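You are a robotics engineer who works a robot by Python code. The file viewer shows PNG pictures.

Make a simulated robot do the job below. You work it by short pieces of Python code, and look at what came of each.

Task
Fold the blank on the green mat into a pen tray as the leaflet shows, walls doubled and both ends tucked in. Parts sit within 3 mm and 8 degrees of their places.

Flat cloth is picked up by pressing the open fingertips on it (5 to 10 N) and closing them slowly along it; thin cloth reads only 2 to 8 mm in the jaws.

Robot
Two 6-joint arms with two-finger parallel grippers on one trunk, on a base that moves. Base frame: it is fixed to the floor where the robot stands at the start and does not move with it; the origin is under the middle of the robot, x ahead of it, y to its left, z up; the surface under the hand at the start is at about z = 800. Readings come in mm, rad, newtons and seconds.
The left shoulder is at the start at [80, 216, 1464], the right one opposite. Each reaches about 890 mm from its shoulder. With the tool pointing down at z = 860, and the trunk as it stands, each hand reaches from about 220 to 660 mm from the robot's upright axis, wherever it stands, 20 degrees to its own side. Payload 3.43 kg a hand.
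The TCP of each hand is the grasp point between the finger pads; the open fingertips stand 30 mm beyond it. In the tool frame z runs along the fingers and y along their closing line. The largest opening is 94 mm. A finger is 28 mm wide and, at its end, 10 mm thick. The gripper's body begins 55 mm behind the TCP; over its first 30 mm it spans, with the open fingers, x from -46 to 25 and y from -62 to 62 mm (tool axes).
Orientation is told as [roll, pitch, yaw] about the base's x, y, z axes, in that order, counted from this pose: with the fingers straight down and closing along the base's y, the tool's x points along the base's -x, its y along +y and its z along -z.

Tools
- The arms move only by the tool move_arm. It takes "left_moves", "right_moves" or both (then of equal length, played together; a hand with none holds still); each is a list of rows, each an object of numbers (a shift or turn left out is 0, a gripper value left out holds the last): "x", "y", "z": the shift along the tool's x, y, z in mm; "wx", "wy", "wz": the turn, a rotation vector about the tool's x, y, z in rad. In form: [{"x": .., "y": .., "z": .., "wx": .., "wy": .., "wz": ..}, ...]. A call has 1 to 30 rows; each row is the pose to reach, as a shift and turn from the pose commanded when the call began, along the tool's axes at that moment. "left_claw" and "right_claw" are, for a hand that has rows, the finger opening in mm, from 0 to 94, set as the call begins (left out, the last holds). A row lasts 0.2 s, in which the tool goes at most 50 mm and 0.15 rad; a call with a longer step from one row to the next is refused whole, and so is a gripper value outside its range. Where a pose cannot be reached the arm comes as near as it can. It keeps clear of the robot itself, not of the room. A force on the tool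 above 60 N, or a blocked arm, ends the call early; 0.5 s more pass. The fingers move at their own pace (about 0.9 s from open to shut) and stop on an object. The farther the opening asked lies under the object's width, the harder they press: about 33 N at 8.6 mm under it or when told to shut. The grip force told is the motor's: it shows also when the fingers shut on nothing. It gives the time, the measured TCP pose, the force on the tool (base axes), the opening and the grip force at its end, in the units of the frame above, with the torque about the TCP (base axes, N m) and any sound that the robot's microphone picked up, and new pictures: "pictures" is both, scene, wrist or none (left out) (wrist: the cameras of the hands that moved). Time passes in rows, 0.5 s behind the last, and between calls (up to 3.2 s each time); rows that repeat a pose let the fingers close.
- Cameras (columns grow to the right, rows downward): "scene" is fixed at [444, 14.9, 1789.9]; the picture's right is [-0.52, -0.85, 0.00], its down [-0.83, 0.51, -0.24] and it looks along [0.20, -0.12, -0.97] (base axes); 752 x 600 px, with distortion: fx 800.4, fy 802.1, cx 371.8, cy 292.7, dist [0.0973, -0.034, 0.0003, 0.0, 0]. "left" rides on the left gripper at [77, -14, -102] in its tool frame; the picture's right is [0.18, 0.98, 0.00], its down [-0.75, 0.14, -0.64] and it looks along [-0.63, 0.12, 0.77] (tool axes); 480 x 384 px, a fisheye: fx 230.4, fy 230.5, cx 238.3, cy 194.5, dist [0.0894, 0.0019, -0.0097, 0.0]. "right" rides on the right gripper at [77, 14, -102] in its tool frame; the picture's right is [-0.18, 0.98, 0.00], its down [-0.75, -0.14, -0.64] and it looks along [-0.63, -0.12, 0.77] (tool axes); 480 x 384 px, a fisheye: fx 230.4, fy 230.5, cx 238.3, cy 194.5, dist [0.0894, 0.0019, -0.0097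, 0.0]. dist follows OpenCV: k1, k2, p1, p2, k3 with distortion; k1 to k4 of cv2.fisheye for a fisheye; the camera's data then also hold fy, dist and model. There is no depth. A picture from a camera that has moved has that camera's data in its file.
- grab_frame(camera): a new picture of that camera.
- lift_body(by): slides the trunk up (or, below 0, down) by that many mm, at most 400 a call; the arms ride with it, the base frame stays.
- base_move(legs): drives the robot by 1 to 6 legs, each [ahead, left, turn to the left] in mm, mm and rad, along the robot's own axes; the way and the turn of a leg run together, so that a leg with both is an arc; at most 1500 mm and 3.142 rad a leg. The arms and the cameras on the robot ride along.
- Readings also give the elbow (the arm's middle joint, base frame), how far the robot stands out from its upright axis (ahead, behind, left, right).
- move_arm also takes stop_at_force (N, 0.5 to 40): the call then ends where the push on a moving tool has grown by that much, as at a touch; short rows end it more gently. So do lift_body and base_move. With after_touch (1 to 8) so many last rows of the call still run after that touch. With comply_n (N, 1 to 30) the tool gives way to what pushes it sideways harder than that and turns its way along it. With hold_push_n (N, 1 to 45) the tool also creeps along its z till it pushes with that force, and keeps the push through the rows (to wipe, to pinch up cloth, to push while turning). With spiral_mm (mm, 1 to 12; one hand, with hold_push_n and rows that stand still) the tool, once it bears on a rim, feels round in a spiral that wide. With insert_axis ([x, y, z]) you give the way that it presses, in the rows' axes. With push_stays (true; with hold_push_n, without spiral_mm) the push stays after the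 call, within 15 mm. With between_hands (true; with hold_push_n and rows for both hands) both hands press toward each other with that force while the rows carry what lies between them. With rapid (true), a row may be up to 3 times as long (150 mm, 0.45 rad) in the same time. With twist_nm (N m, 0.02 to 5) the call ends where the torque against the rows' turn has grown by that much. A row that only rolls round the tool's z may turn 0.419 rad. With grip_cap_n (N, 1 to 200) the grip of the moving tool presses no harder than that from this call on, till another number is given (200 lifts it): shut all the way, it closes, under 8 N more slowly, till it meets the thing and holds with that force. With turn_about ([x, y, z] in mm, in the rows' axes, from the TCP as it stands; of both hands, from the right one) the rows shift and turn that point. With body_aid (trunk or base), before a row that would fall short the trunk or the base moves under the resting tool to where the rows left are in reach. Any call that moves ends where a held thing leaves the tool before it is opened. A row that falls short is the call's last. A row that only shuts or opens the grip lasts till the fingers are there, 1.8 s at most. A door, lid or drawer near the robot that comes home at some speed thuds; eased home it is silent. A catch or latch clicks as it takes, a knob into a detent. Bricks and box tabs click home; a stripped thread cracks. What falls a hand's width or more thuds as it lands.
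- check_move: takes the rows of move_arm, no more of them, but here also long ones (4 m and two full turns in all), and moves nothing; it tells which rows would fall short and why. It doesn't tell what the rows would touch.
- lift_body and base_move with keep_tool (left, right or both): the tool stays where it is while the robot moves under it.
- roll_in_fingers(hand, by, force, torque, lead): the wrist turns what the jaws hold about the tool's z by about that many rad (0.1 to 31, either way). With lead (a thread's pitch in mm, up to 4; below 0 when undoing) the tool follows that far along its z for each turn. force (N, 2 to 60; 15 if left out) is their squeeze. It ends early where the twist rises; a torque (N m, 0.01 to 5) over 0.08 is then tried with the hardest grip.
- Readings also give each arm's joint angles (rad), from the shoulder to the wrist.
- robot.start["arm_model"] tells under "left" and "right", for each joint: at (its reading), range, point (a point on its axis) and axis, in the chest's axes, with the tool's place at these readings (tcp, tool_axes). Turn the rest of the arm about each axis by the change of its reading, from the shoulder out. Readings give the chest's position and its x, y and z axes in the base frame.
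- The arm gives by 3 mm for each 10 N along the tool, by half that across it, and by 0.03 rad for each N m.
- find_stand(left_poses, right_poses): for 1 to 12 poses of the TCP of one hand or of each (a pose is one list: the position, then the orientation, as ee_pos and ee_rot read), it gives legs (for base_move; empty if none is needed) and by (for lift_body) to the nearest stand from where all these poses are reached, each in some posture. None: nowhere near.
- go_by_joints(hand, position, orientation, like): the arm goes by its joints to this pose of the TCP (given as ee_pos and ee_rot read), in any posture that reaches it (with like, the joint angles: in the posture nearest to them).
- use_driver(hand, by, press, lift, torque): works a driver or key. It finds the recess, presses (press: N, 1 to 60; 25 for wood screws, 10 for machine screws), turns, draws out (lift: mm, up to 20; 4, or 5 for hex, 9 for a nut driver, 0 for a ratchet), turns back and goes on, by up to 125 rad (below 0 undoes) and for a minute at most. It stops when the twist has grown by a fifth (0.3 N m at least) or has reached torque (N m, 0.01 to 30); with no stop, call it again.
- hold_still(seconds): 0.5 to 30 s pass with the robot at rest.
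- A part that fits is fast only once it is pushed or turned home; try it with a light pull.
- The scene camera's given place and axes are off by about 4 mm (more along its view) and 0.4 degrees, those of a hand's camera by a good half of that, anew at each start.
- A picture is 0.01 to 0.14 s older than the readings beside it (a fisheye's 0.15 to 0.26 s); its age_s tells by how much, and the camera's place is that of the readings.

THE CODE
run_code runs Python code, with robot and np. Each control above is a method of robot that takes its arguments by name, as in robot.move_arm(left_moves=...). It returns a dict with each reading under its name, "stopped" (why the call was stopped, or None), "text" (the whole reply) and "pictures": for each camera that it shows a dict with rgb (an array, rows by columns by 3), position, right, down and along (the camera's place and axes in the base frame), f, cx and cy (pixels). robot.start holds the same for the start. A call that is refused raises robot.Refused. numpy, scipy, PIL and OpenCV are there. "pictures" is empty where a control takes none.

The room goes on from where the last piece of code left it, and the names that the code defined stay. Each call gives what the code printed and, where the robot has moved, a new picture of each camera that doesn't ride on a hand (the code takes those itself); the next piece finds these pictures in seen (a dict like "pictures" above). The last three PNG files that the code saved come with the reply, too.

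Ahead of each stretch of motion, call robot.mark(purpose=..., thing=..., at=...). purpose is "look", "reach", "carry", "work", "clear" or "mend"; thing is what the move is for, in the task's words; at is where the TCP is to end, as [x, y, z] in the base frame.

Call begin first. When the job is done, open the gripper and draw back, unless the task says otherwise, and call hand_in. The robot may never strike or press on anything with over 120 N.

Request:
begin()

```text
The code runs in /workdir/runs/start0.
t: 0.0
left_ee_pos: [525.4, 5.4, 1013.1]
left_ee_rot: [-0.002, 0.001, 0.0]
left_wrist_force: [-0.3, -0.1, -0.2]
left_wrist_torque: [0.0, -0.03, 0.0]
left_grip_width: 94.1
left_grasp_force: 0.1
left_joint angles: [-0.443, 0.415, 0.0, 1.496, 0.0, -1.909, 0.443]
left_elbow: [241.2, 138.4, 1150.0]
right_ee_pos: [415.2, -450.7, 1012.2]
right_ee_rot: [-0.002, -0.002, -0.001]
right_wrist_force: [-0.8, 0.8, -0.5]
right_wrist_torque: [-0.04, -0.04, -0.01]
right_grip_width: 94.0
right_grasp_force: 0.1
right_joint angles: [0.613, 0.192, 0.0, 1.819, 0.0, -2.011, -0.613]
right_elbow: [166.8, -276.7, 1116.2]
trunk travel left (down, up): [-796.0, 44.0]
robot x, y, heading: [2.0, 1.5, 0.0]
stands out: [575.0, 332.0, 309.0, 513.0]
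chest position: [1.1, -0.1, 1463.8]
chest axes: [[1.0, 0.0, -0.0002], [0.0, 1.0, 0.0001], [0.0002, -0.0001, 1.0]]
at 0 s; pictures: scene
```

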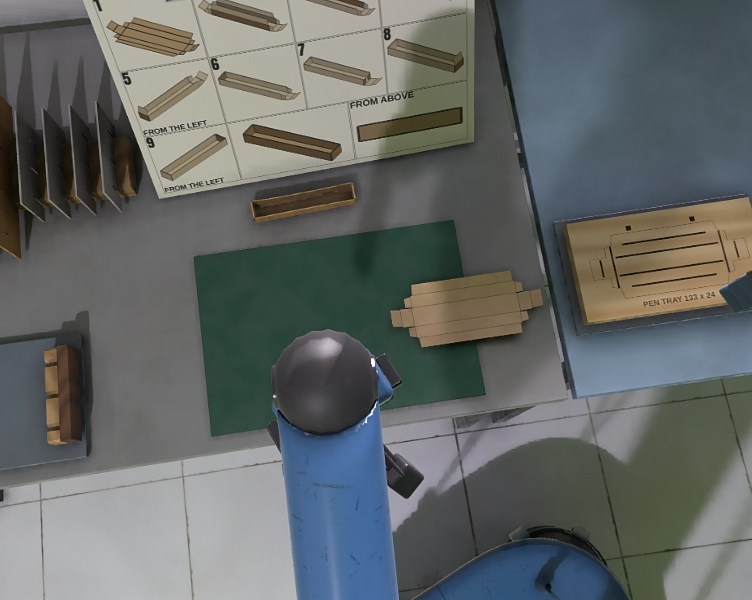

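```python
from PIL import Image
import cv2, json
print(robot.start.keys())
print(robot.start['arm_model'])
def save(p,name,crop=None,scale=1):
    im=Image.fromarray(np.asarray(p['rgb'] if isinstance(p,dict) else p).astype(np.uint8))
    if crop: im=im.crop(crop)
    if scale!=1: im=im.resize((int(im.width*scale),int(im.height*scale)),Image.LANCZOS)
    im.save(name)
r=robot.grab_frame(camera='scene'); print(r.keys()); 
S=r['pictures']['scene']; print({k:v for k,v in S.items() if k!='rgb'})
L=robot.grab_frame(camera='left')['pictures']['left']; print({k:v for k,v in L.items() if k!='rgb'})
R=robot.grab_frame(camera='right')['pictures']['right']
save(S,'s.png',(60,0,500,240),3)
save(L,'l.png',scale=2); save(R,'r.png',scale=2)
```

```text
dict_keys(['stopped', 'text', 't', 'left_ee_pos', 'left_ee_rot', 'left_wrist_force', 'left_wrist_torque', 'left_grip_width', 'left_grasp_force', 'left_joint angles', 'left_elbow', 'right_ee_pos', 'right_ee_rot', 'right_wrist_force', 'right_wrist_torque', 'right_grip_width', 'right_grasp_force', 'right_joint angles', 'right_elbow', 'trunk travel left (down, up)', 'robot x, y, heading', 'stands out', 'chest position', 'chest axes', 'pictures', 'arm_model'])
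{'left': {'at': [-0.44296, 0.41469, 0.0, 1.49522, 0.0, -1.90991, 0.44296], 'range': [[-1.8675, 1.8675], [-1.15192, 2.16421], [0.0, 0.0], [0.03491, 2.56563], [-2.86234, 2.86234], [-2.00713, 2.00713], [-3.00197, 3.00197]], 'point': [[79.7, 215.8, 102.1], [79.7, 215.8, 0.2], [119.3, 197.0, -99.3], [242.3, 138.6, -316.5], [340.0, 92.3, -317.6], [524.0, 5.0, -245.7], [524.0, 5.0, -315.7]], 'axis': [[-0.0002, 0.0001, 1.0], [-0.4286, -0.9035, 0.0], [0.0, 0.0, 0.0], [-0.4286, -0.9035, 0.0], [-0.852, 0.4042, -0.3329], [-0.4286, -0.9035, -0.0001], [-0.0002, 0.0001, 1.0]], 'slides': [False, False, False, False, False, False, False], 'tcp': [524.0, 5.0, -450.7], 'tool_axes': [[-1.0, 0.0, -0.0002], [0.0, 1.0, -0.0001], [0.0002, -0.0001, -1.0]]}, 'right': {'at': [0.61279, 0.19234, 0.0, 1.81933, 0.0, -2.0101, -0.61296], 'range': [[-1.8675, 1.8675], [-1.15192, 2.16421], [0.0, 0.0], [0.03491, 2.56563], [-2.86234, 2.86234], [-2.00713, 2.00713], [-3.00197, 3.00197]], 'point': [[79.7, -215.5, 102.1], [79.7, -215.5, 0.2], [96.7, -227.5, -106.5], [166.2, -276.3, -348.4], [254.2, -338.2, -338.5], [414.0, -450.5, -246.3], [414.1, -450.6, -316.3]], 'axis': [[0.0002, -0.0001, -1.0], [-0.5752, -0.818, 0.0], [0.0, 0.0, 0.0], [-0.5752, -0.818, 0.0], [0.7397, -0.5201, 0.427], [-0.5752, -0.818, 0.0], [0.0016, -0.0011, -1.0]], 'slides': [False, False, False, False, False, False, False], 'tcp': [414.3, -450.8, -451.3], 'tool_axes': [[-1.0, 0.0, -0.0016], [0.0, 1.0, -0.0011], [0.0016, -0.0011, -1.0]]}}
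dict_keys(['stopped', 'text', 'taken', 'pictures'])
{'position': array([ 444. ,   14.9, 1789.9]), 'right': array([-0.5217, -0.8531,  0.    ]), 'down': array([-0.8283,  0.5065, -0.2394]), 'along': array([ 0.2043, -0.1249, -0.9709]), 'f': 800.4, 'cx': 371.8, 'cy': 292.7, 'fy': 802.1, 'dist': array([ 0.0973, -0.034 ,  0.0003,  0.    ,  0.    ]), 'model': 'radial', 'age_s': 0.095}
{'position': array([ 449.3,  -10.1, 1115.5]), 'right': array([-0.1835,  0.983 , -0.0012]), 'down': array([0.753 , 0.1413, 0.6427]), 'along': array([ 0.6319,  0.117 , -0.7662]), 'f': 230.4, 'cx': 238.3, 'cy': 194.5, 'fy': 230.5, 'dist': array([ 0.0894,  0.0019, -0.0097,  0.    ]), 'model': 'fisheye', 'age_s': 0.232}
at 0 s; pictures: s.png, l.png, r.png
```

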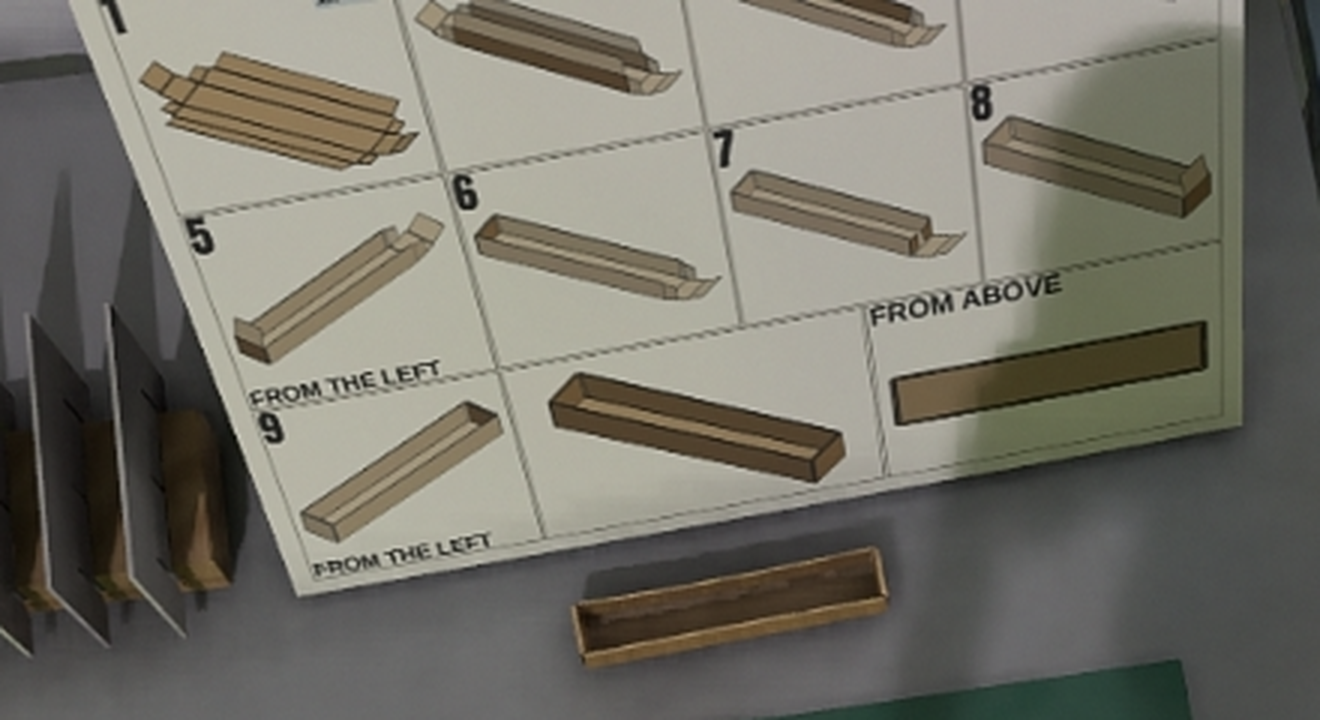

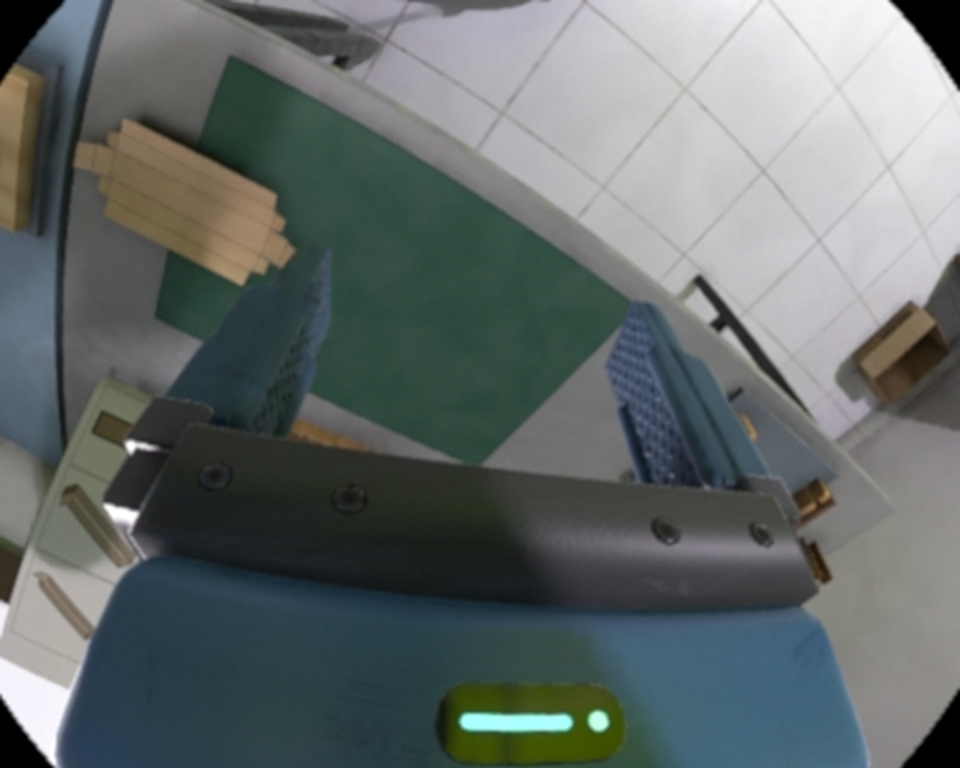

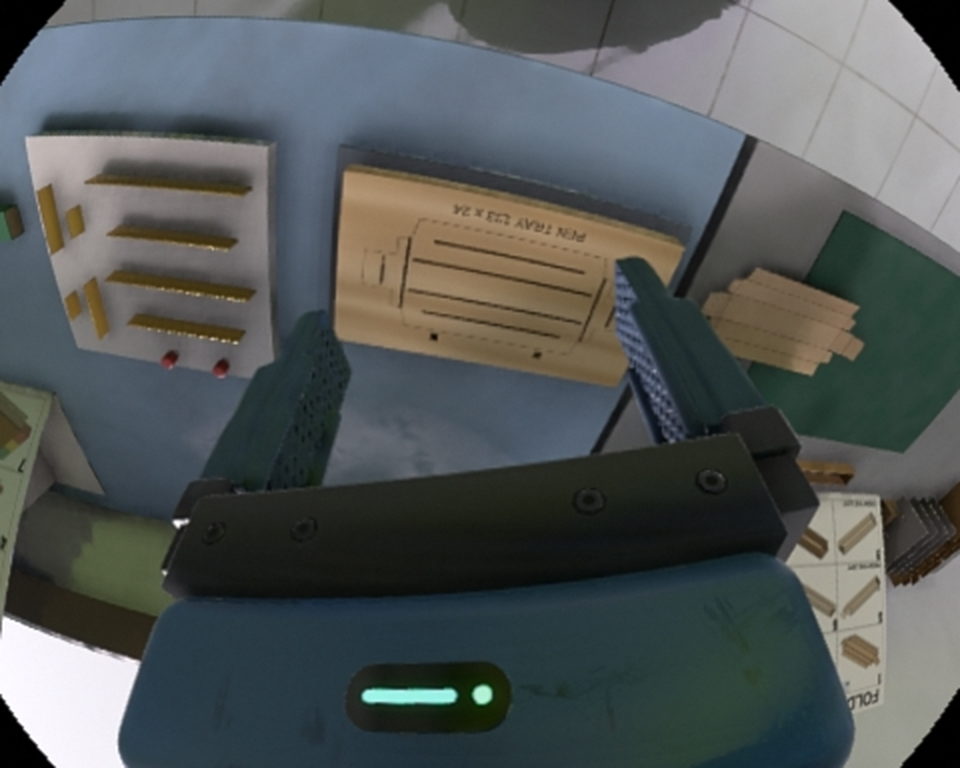

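```python
def avg(cam,n=8):
    ps=[robot.grab_frame(camera=cam)['pictures'][cam] for _ in range(n)]
    p=dict(ps[-1]); p['rgb']=np.mean([q['rgb'].astype(float) for q in ps],0); return p
S=avg('scene',12); L=avg('left',12); R=avg('right',12)
save(S,'s.png',(370,240,570,380),6)
save(S,'s2.png',scale=2)
save(S,'s3.png',(80,0,400,130),4.5)
```

```text
at 0 s; pictures: s.png, s2.png, s3.png
```

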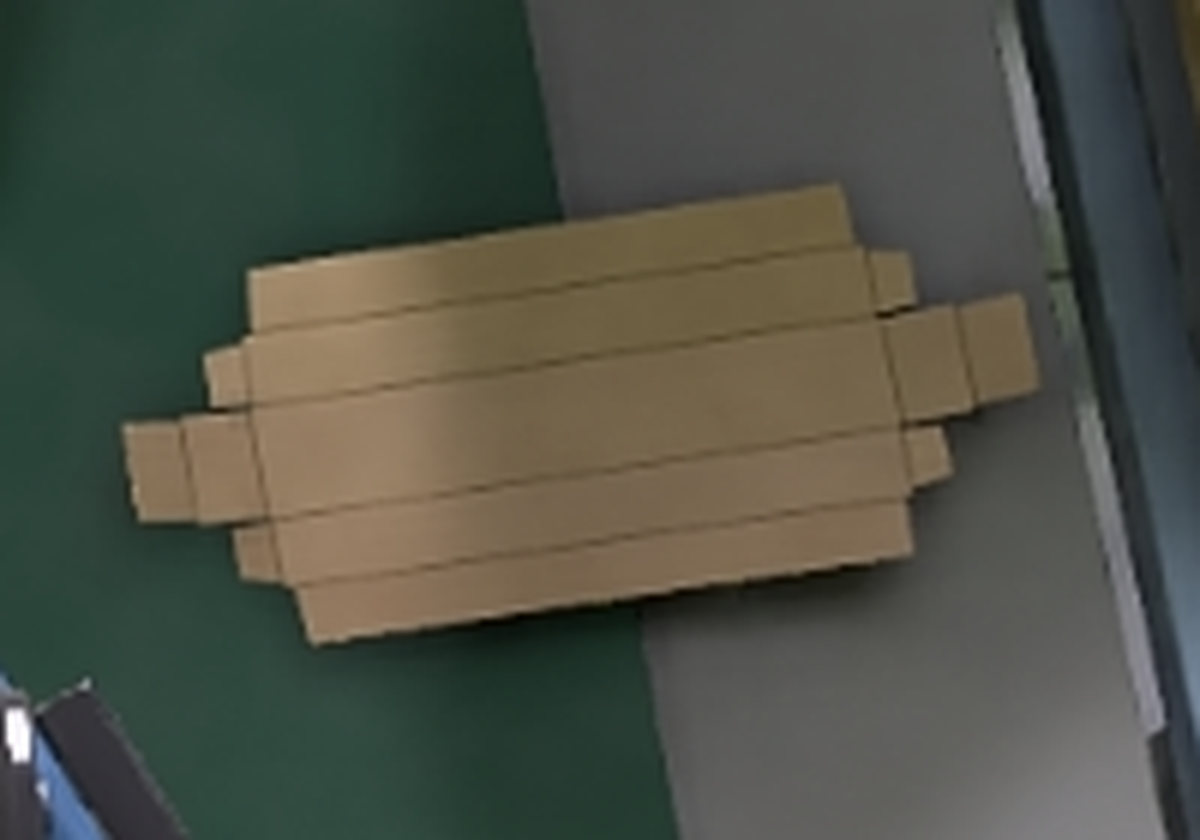

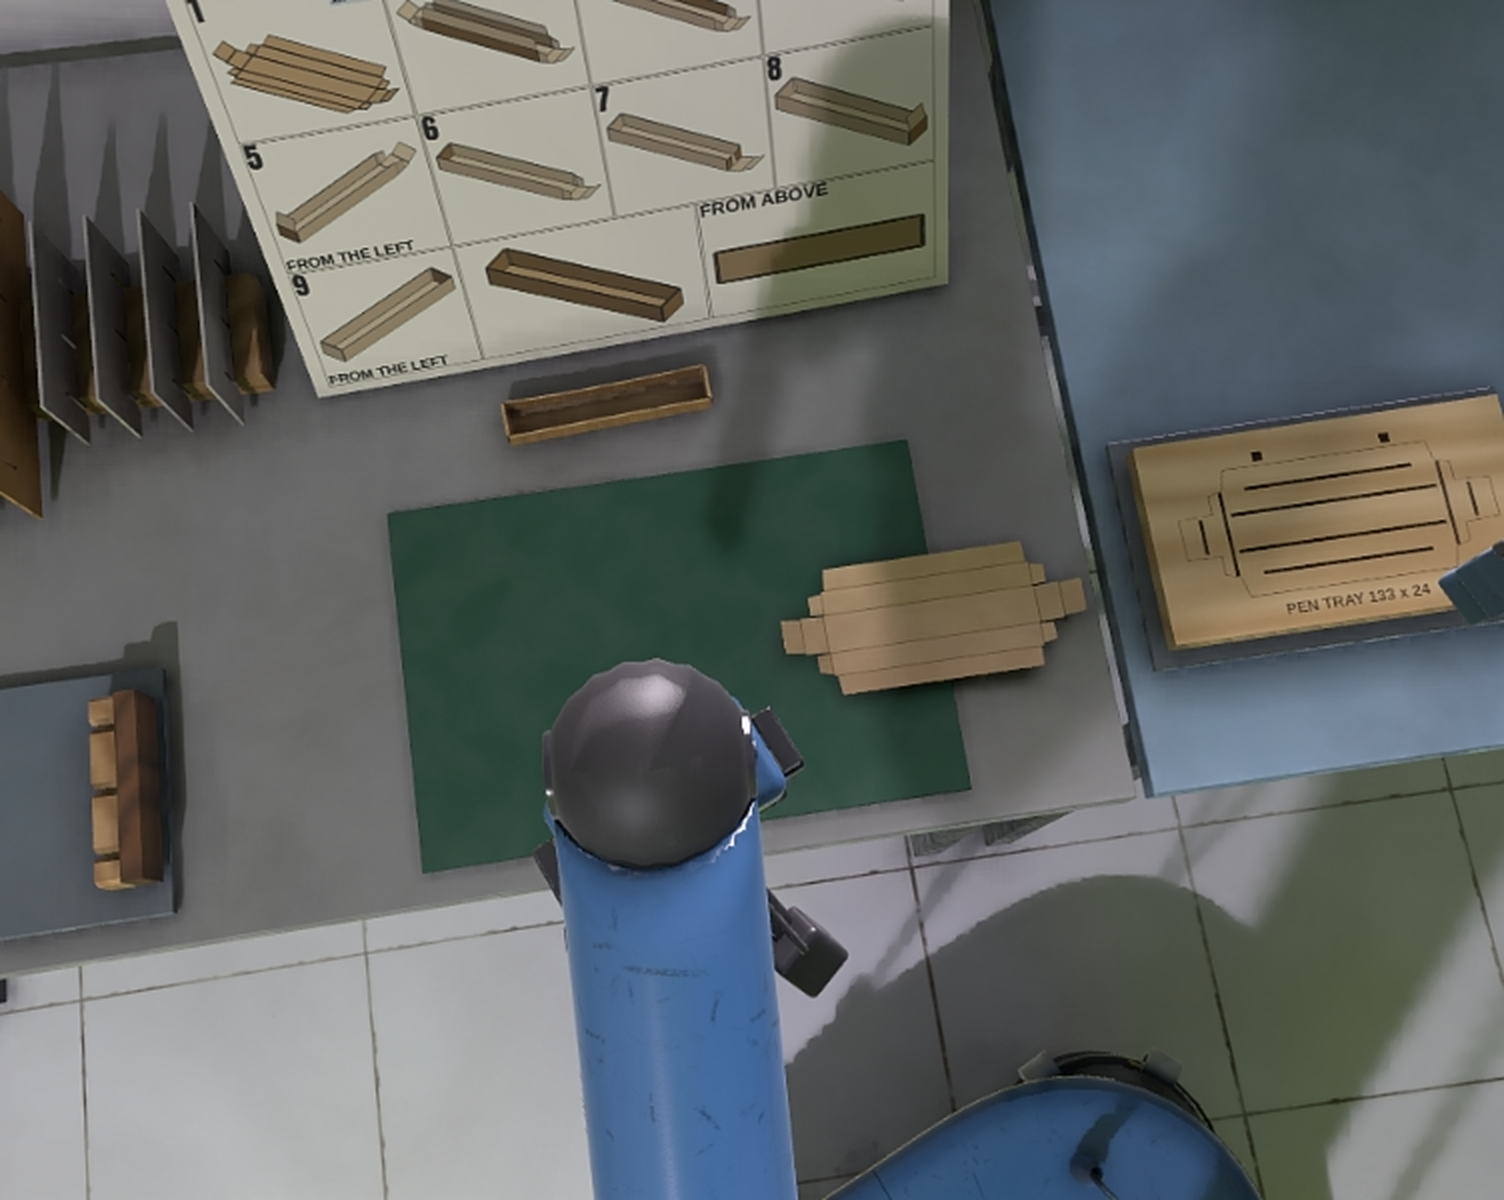

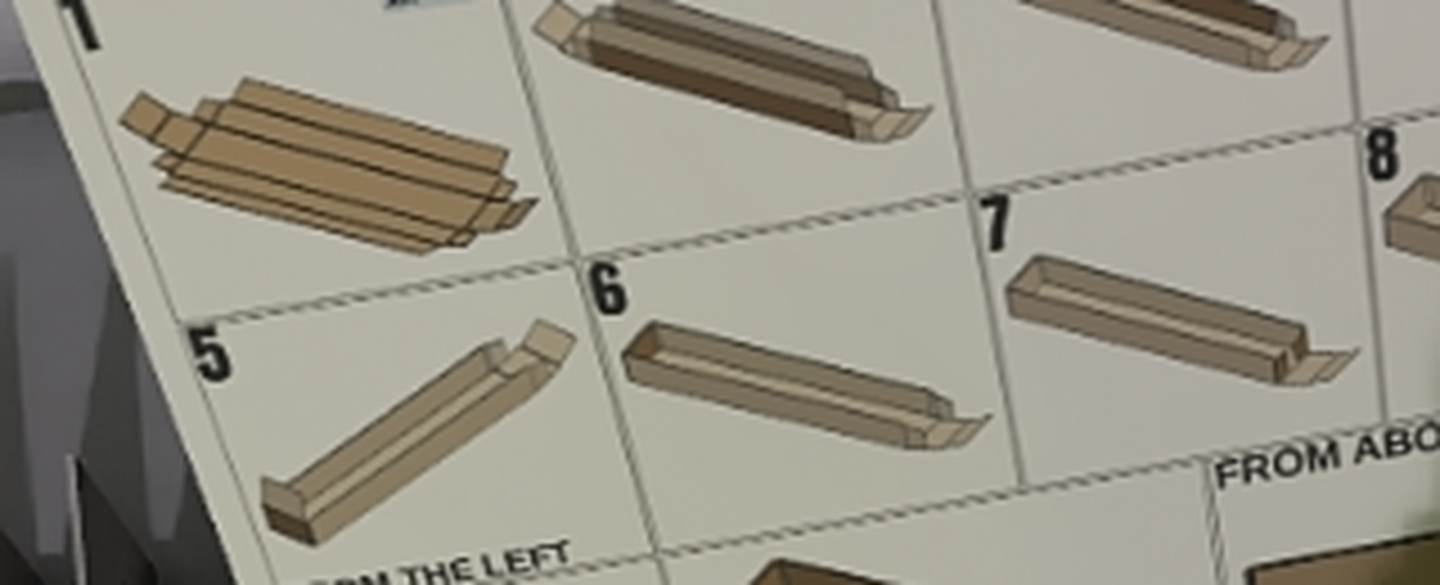

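```python
from scipy.spatial.transform import Rotation as Rot
def camR(p): 
    M=np.array([p['right'],p['down'],p['along']],float)
    U,_,Vt=np.linalg.svd(M); return U@Vt
def proj(p,P):
    P=np.asarray(P,float); sh=P.shape[:-1]; P=P.reshape(-1,3)
    c=(P-p['position'])@camR(p).T
    d=p['dist']
    if p['model']=='fisheye':
        r=np.hypot(c[:,0],c[:,1]); th=np.arctan2(r,c[:,2])
        td=th*(1+d[0]*th**2+d[1]*th**4+d[2]*th**6+d[3]*th**8)
        x=c[:,0]/np.maximum(r,1e-9)*td; y=c[:,1]/np.maximum(r,1e-9)*td
        bad=th>1.45; x[bad]=1e3
    else:
        a=c[:,0]/c[:,2]; b=c[:,1]/c[:,2]; r2=a*a+b*b
        k=1+d[0]*r2+d[1]*r2**2+d[4]*r2**3
        x=a*k+2*d[2]*a*b+d[3]*(r2+2*a*a); y=b*k+d[2]*(r2+2*b*b)+2*d[3]*a*b
    return np.stack([x*p['f']+p['cx'],y*p['fy']+p['cy']],-1).reshape(*sh,2)
def ray(p,uv):
    uv=np.asarray(uv,float).reshape(-1,1,2)
    K=np.array([[p['f'],0,p['cx']],[0,p['fy'],p['cy']],[0,0,1]])
    if p['model']=='fisheye':
        x=(uv[:,0,0]-p['cx'])/p['f']; y=(uv[:,0,1]-p['cy'])/p['fy']; td=np.hypot(x,y); th=td.copy(); d=p['dist']
        for _ in range(30):
            f=th*(1+d[0]*th**2+d[1]*th**4+d[2]*th**6)-td; df=1+3*d[0]*th**2+5*d[1]*th**4+7*d[2]*th**6; th-=f/df
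        c=np.stack([x/np.maximum(td,1e-9)*np.sin(th),y/np.maximum(td,1e-9)*np.sin(th),np.cos(th)],-1)
    else:
        n=cv2.undistortPoints(uv,K,np.array(p['dist']))[:,0]; c=np.c_[n,np.ones(len(n))]
    v=c@camR(p); return v/np.linalg.norm(v,axis=1,keepdims=True)
def onz(p,uv,z):
    v=ray(p,uv); t=(z-p['position'][2])/v[:,2]; return p['position']+v*t[:,None]
def warp(p,O,U,V,ur,vr,s):
    # picture: columns along U, rows along -V
    us=np.arange(ur[0],ur[1],1/s); vs=np.arange(vr[1],vr[0],-1/s)
    P=np.asarray(O,float)+us[None,:,None]*np.asarray(U,float)+vs[:,None,None]*np.asarray(V,float)
    m=proj(p,P).astype(np.float32)
    return np.clip(cv2.remap(np.asarray(p['rgb'],np.float32),m[...,0],m[...,1],cv2.INTER_CUBIC),0,255).astype(np.uint8)
def view(p,uv,fov=40,n=900,up=(0,0,1)):
    a=ray(p,[uv])[0]; r=np.cross(a,up); r/=np.linalg.norm(r); u=np.cross(r,a); h=np.tan(np.radians(fov/2))*100
    return warp(p,p['position']+a*100,r,u,(-h,h),(-h,h),n/(2*h))
c2=lambda x,y:((x+0.5)/6-0.5+370,(y+0.5)/6-0.5+240)
base=[c2(252,408),c2(880,318),c2(902,424),c2(272,520)]
B=onz(S,base,802); print(B, np.linalg.norm(B-np.roll(B,1,0),axis=1))
print('mat',onz(S,[(388/2,513/2),(906/2,440/2),(971/2,789/2),(422/2,872/2)],802))
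print('table',onz(S,[(0,977/2),(1135/2,797/2),(975/2,0)],800))
print('sample',onz(S,[(501/2,404/2),(708/2,366/2)],815))
save(view(R,(425,300),50),'a.png'); save(view(L,(45,260),50),'b.png'); save(view(L,(92,100),40),'c.png')
```

```text
[[ 609.08101984 -145.02887274  802.        ]
 [ 556.47909557 -268.45052506  802.        ]
 [ 535.08092334 -259.58053749  802.        ]
 [ 586.56067519 -135.82521909  802.        ]] [ 24.32844351 134.16358187  23.16373144 134.03560603]
mat [[ 811.13150008   57.02499358  802.        ]
 [ 679.60708056 -252.70505174  802.        ]
 [ 469.33619312 -164.29904338  802.        ]
 [ 601.35040346  146.68780757  802.        ]]
table [[ 678.53121136  383.82597035  800.        ]
 [ 413.56941169 -247.49066435  800.        ]
 [ 923.02088024 -465.05144067  800.        ]]
sample [[ 832.78550512  -39.97631626  815.        ]
 [ 785.8032691  -167.06417931  815.        ]]
at 0 s; pictures: a.png, b.png, c.png
```

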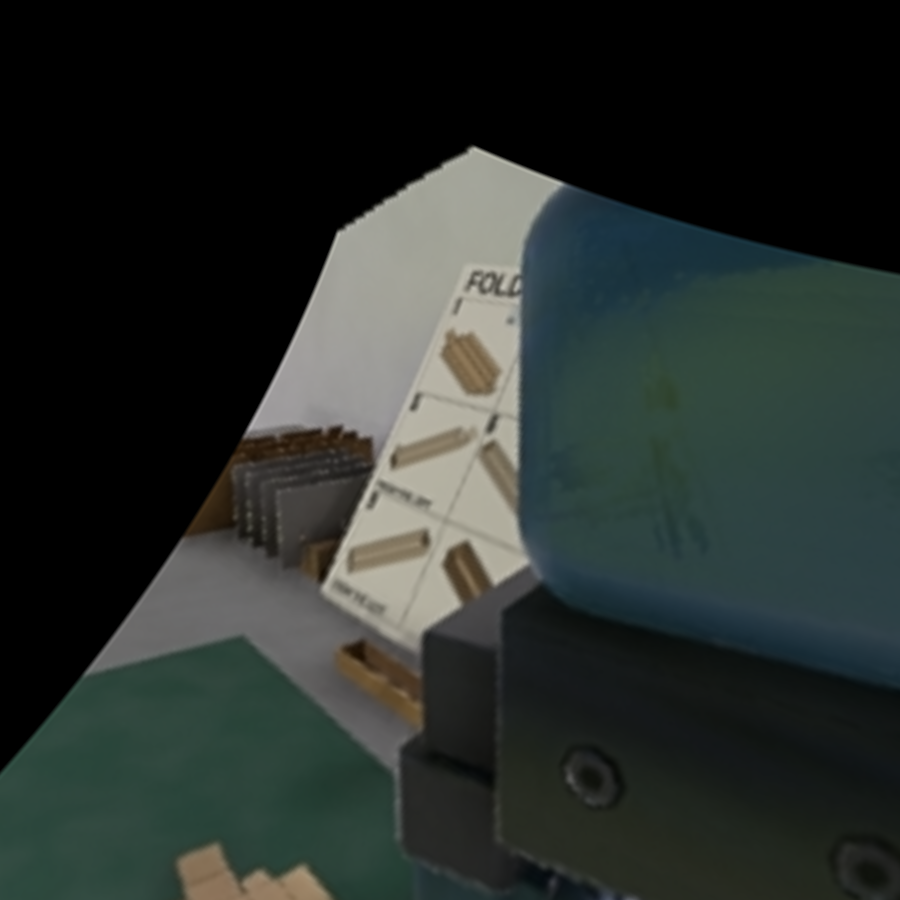

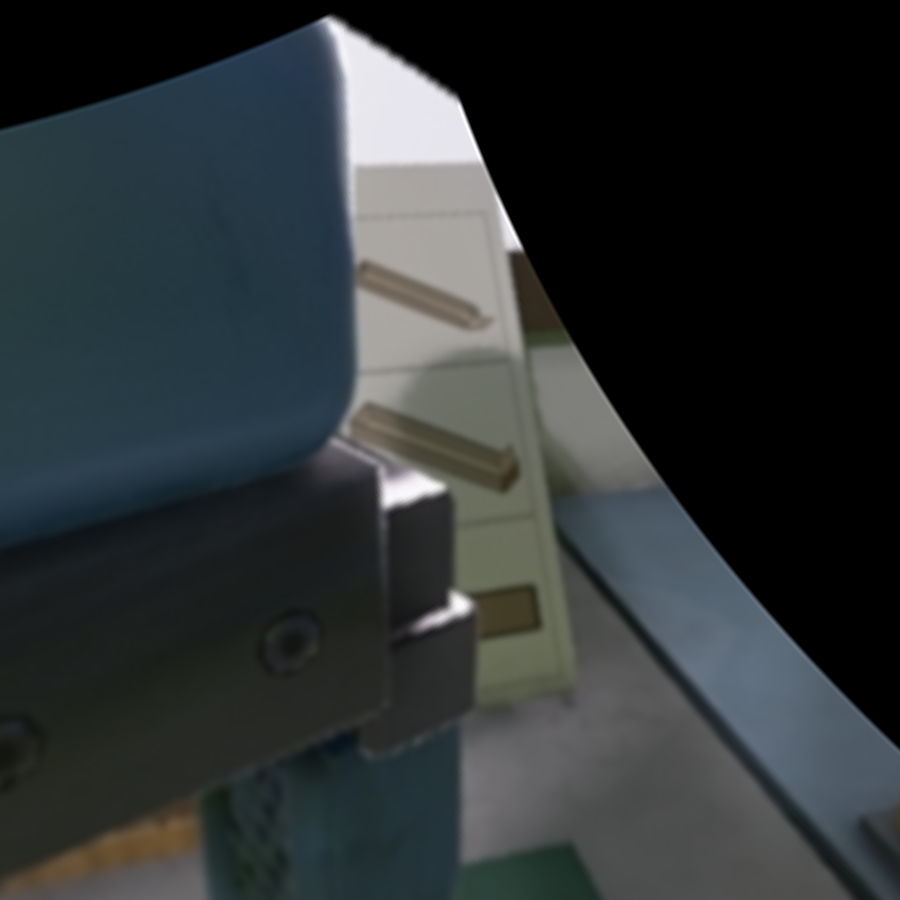

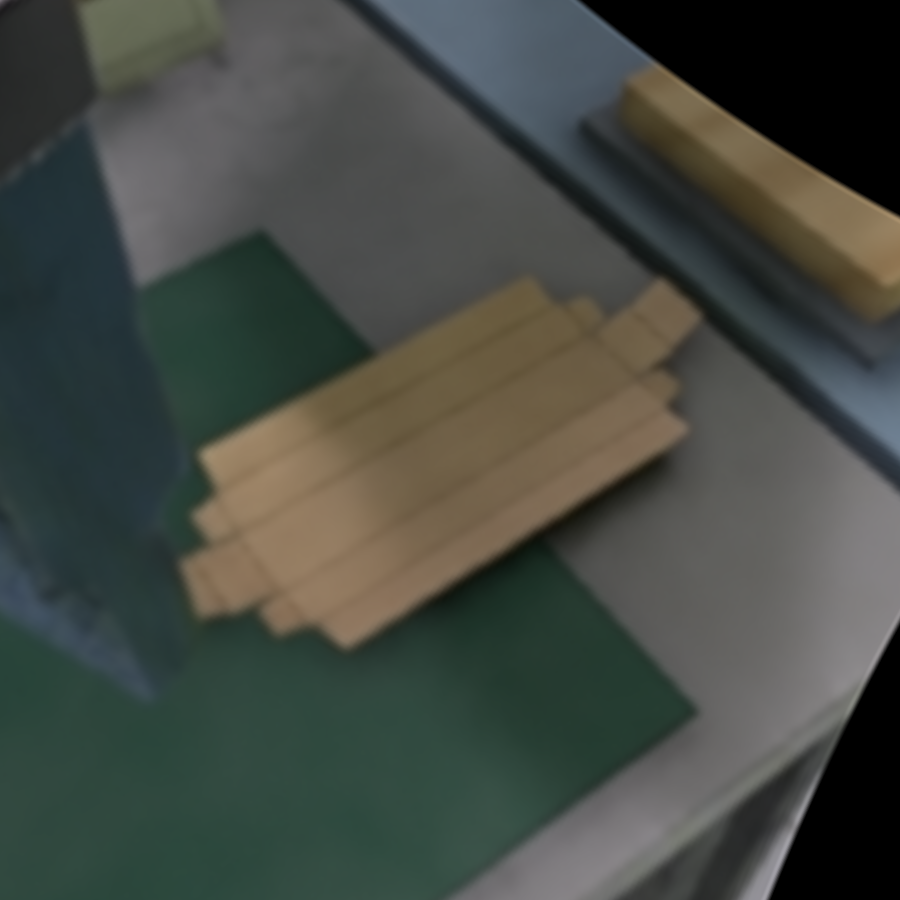

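```python
R0=np.array([[-1,0,0],[0,1,0],[0,0,-1.]])
def Rtool(rpy): return Rot.from_euler('xyz',rpy).as_matrix()@R0
def rpy_of(M): return Rot.from_matrix(M@R0.T).as_euler('xyz')
st=robot.start
def grid(img,ur,vr,s,step=10,lab=True):
    img=img.copy(); ov=img.copy()
    for u in np.arange(np.ceil(ur[0]/step)*step,ur[1],step):
        x=int(round((u-ur[0])*s)); cv2.line(ov,(x,0),(x,img.shape[0]),(255,255,0),1)
    for v in np.arange(np.ceil(vr[0]/step)*step,vr[1],step):
        y=int(round((vr[1]-v)*s)); cv2.line(ov,(0,y),(img.shape[1],y),(255,255,0),1)
    img=cv2.addWeighted(img,0.75,ov,0.25,0)
    for u in np.arange(np.ceil(ur[0]/step)*step,ur[1],step):
        cv2.putText(img,'%g'%u,(int((u-ur[0])*s)+2,12),0,0.4,(255,255,0),1)
    for v in np.arange(np.ceil(vr[0]/step)*step,vr[1],step):
        cv2.putText(img,'%g'%v,(2,int((vr[1]-v)*s)-2),0,0.4,(255,255,0),1)
    return img
def gam(img,g=0.6): return (255*(np.clip(img,0,255)/255.)**g).astype(np.uint8)
ML=Rtool(st['left_ee_rot']); PL=np.array(st['left_ee_pos']); MR=Rtool(st['right_ee_rot']); PR=np.array(st['right_ee_pos'])
ims=[]
for p,M,P in((L,ML,PL),(R,MR,PR)):
    for sg in(-1,1):
        ims.append(grid(gam(warp(p,P+M[:,1]*47*sg,M[:,0],M[:,2],(-25,25),(-50,40),8)),(-25,25),(-50,40),8))
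save(np.hstack(ims),'a.png')
save(gam(L['rgb']),'b.png',(60,110,420,260),4)
save(gam(R['rgb']),'c.png',(60,110,420,260),4)
```

```text
at 0 s; pictures: a.png, b.png, c.png
```

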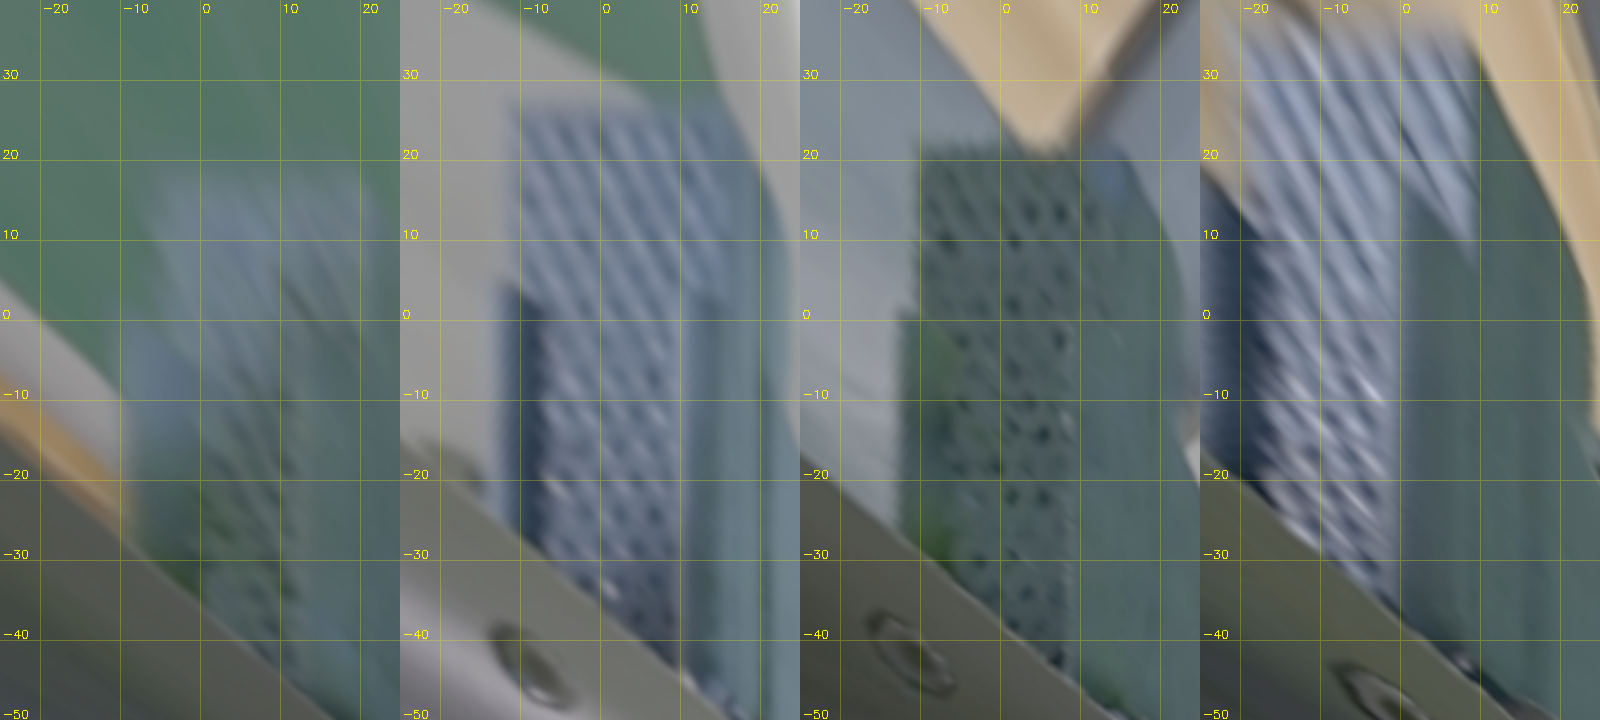

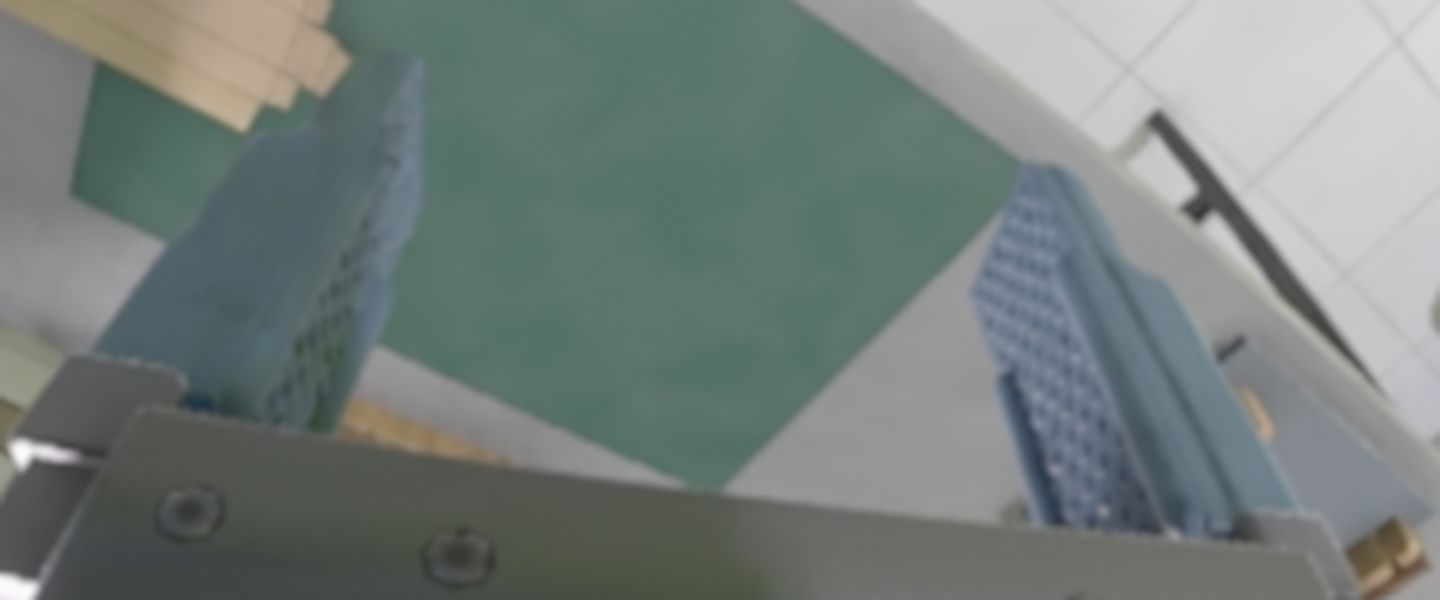

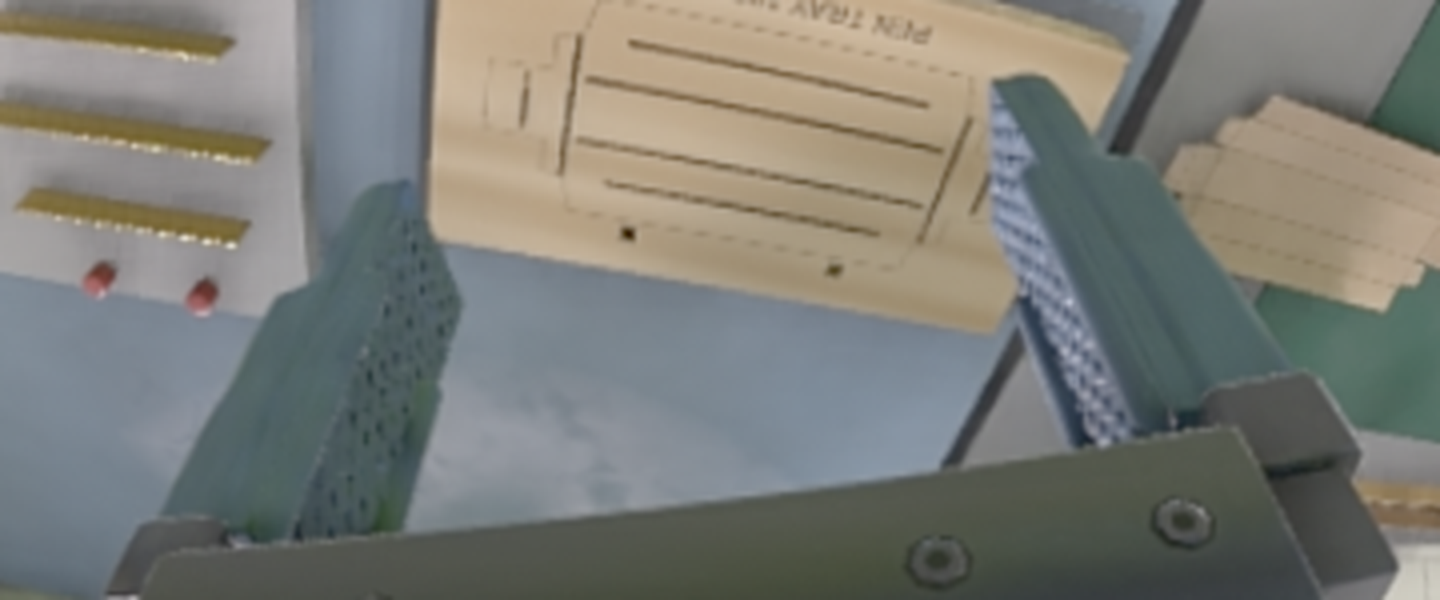

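```python
def zoom(p,box,s,g=0.8,step=10):
    x0,y0,x1,y1=box
    xs=x0+np.arange(int((x1-x0)*s))/s; ys=y0+np.arange(int((y1-y0)*s))/s
    X,Y=np.meshgrid(xs.astype(np.float32),ys.astype(np.float32))
    img=gam(cv2.remap(np.asarray(p['rgb'],np.float32),X,Y,cv2.INTER_CUBIC),g)
    for x in range(int(np.ceil(x0/step)*step),int(x1),step):
        X=int((x-x0)*s); cv2.line(img,(X,0),(X,8),(255,255,0),1); cv2.putText(img,str(x),(X+2,18),0,0.35,(255,255,0),1)
    for y in range(int(np.ceil(y0/step)*step),int(y1),step):
        Y=int((y-y0)*s); cv2.line(img,(0,Y),(8,Y),(255,255,0),1); cv2.putText(img,str(y),(10,Y+4),0,0.35,(255,255,0),1)
    return img
C0=B.mean(0); d=(B[1]-B[0]+B[2]-B[3]); U=d/np.linalg.norm(d); Z=np.array([0,0,1.]); V=np.cross(Z,U); print(C0,U,V,np.degrees(np.arctan2(V[1],V[0])))
save(grid(warp(S,C0,U,V,(-110,110),(-55,55),7),(-110,110),(-55,55),7),'a.png')
Cb=onz(S,[(1340/2,519/2)],825)[0]
save(grid(warp(S,Cb,U,V,(-110,110),(-55,55),7),(-110,110),(-55,55),7),'b.png')
save(zoom(S,(240,170,370,235),12),'c.png')
```

```text
[ 571.80042849 -202.22128859  802.        ] [-3.88079683e-01 -9.21625824e-01 -4.23893558e-16] [ 0.92162582 -0.38807968  0.        ] -22.835064344274965
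at 0 s; pictures: a.png, b.png, c.png
```

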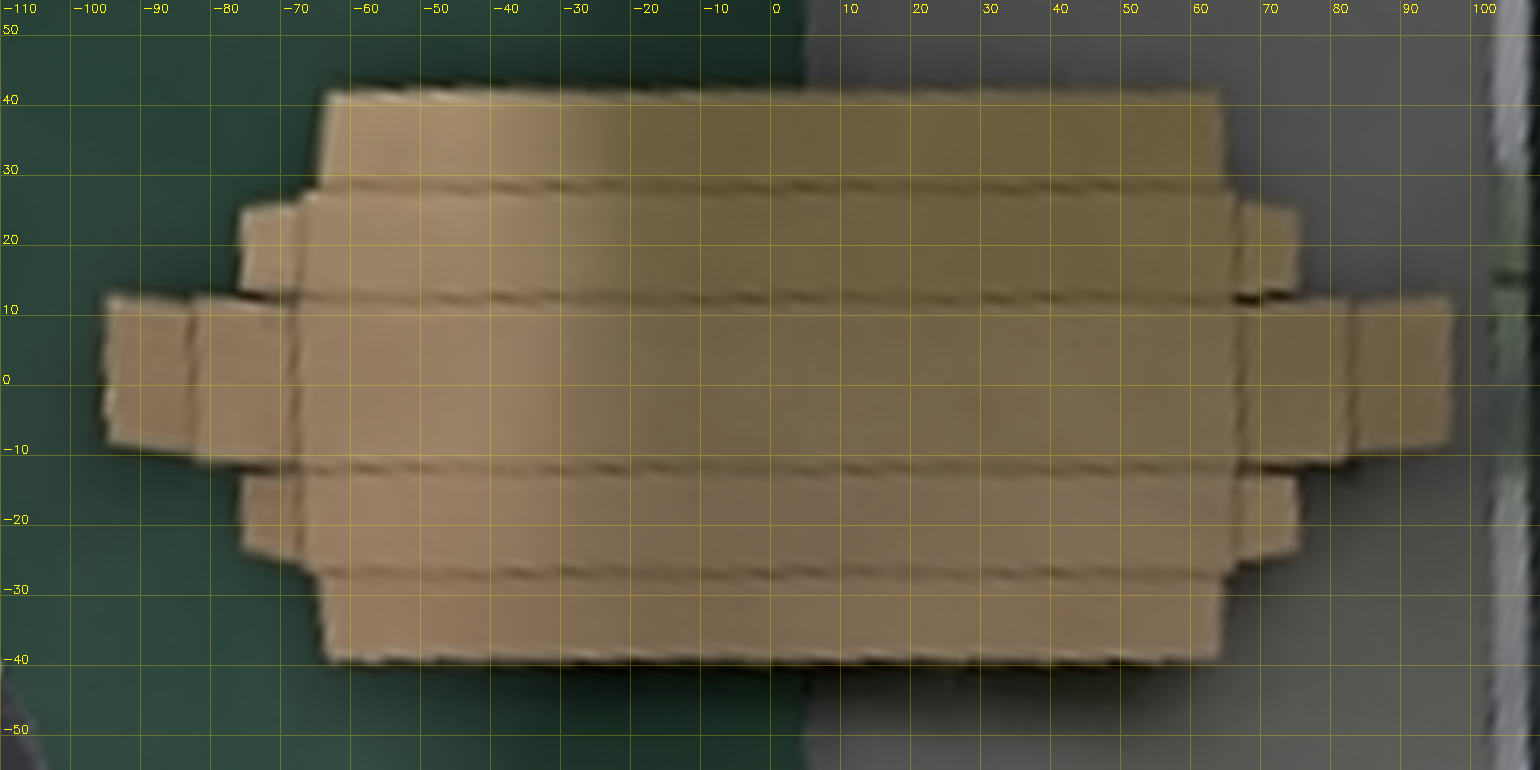

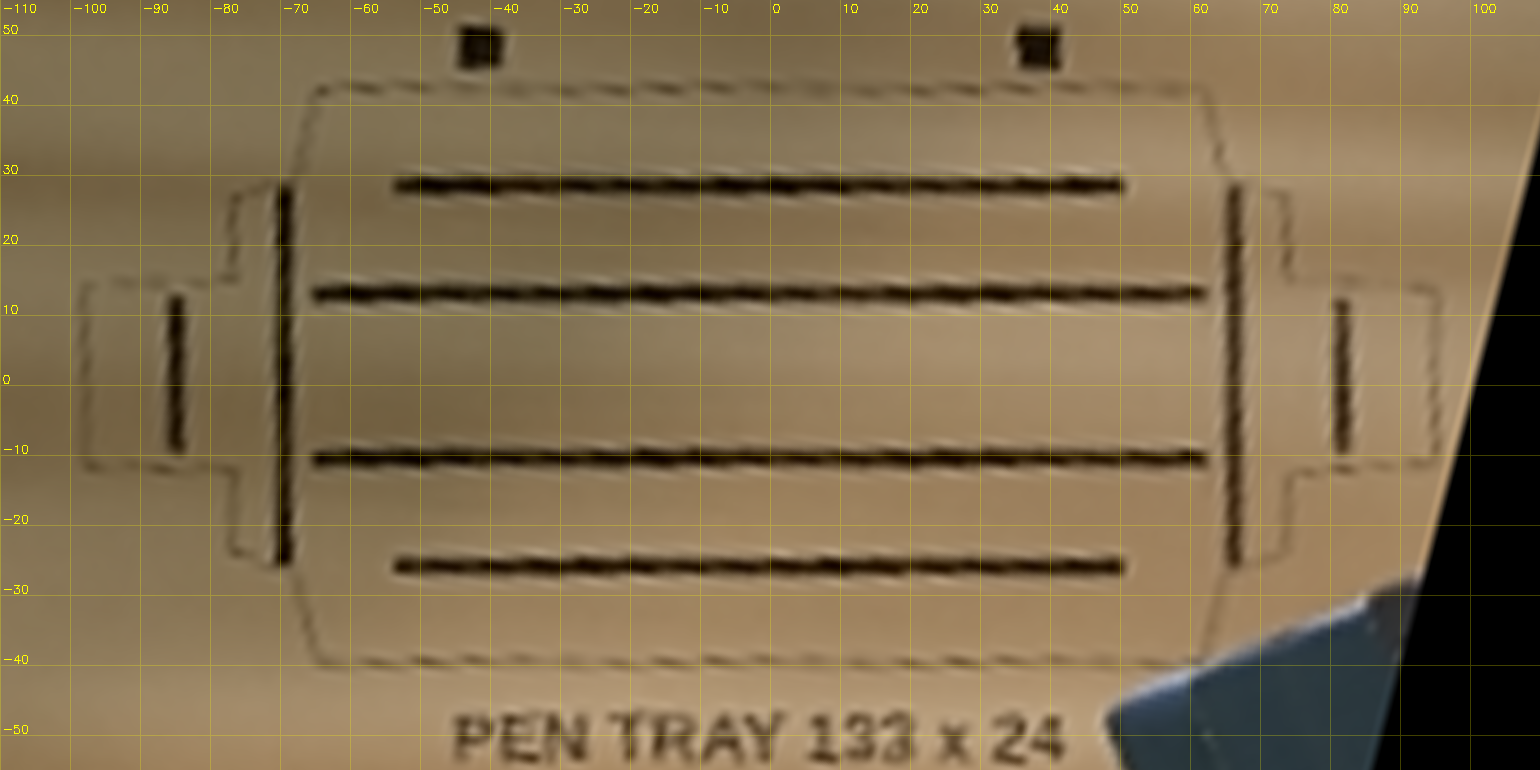

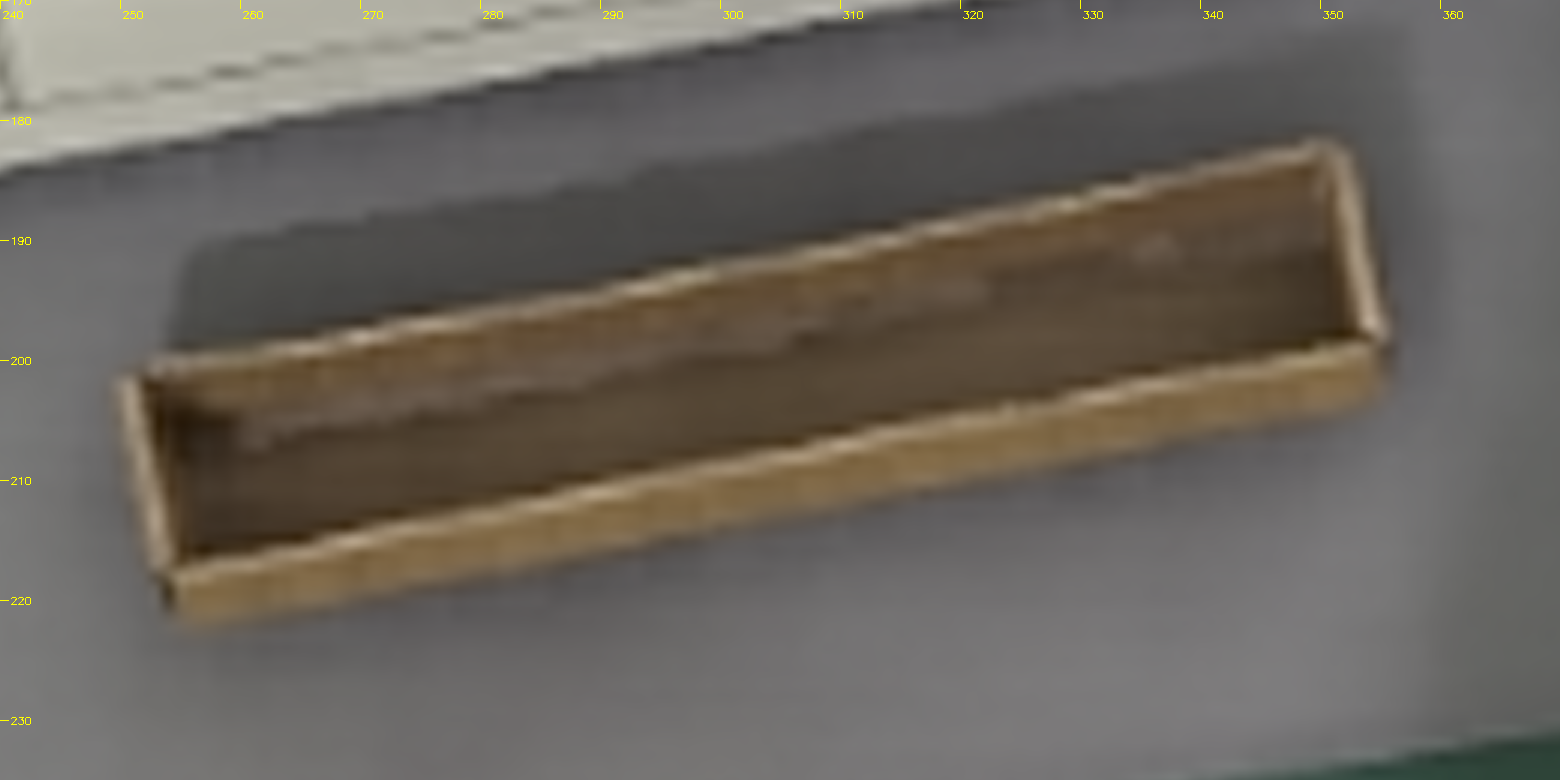

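```python
save(zoom(L,(30,50,180,160),10),'a.png')
save(zoom(R,(295,115,445,205),10),'b.png')
save(zoom(S,(385,262,550,355),10),'c.png')
```

```text
at 0 s; pictures: a.png, b.png, c.png
```

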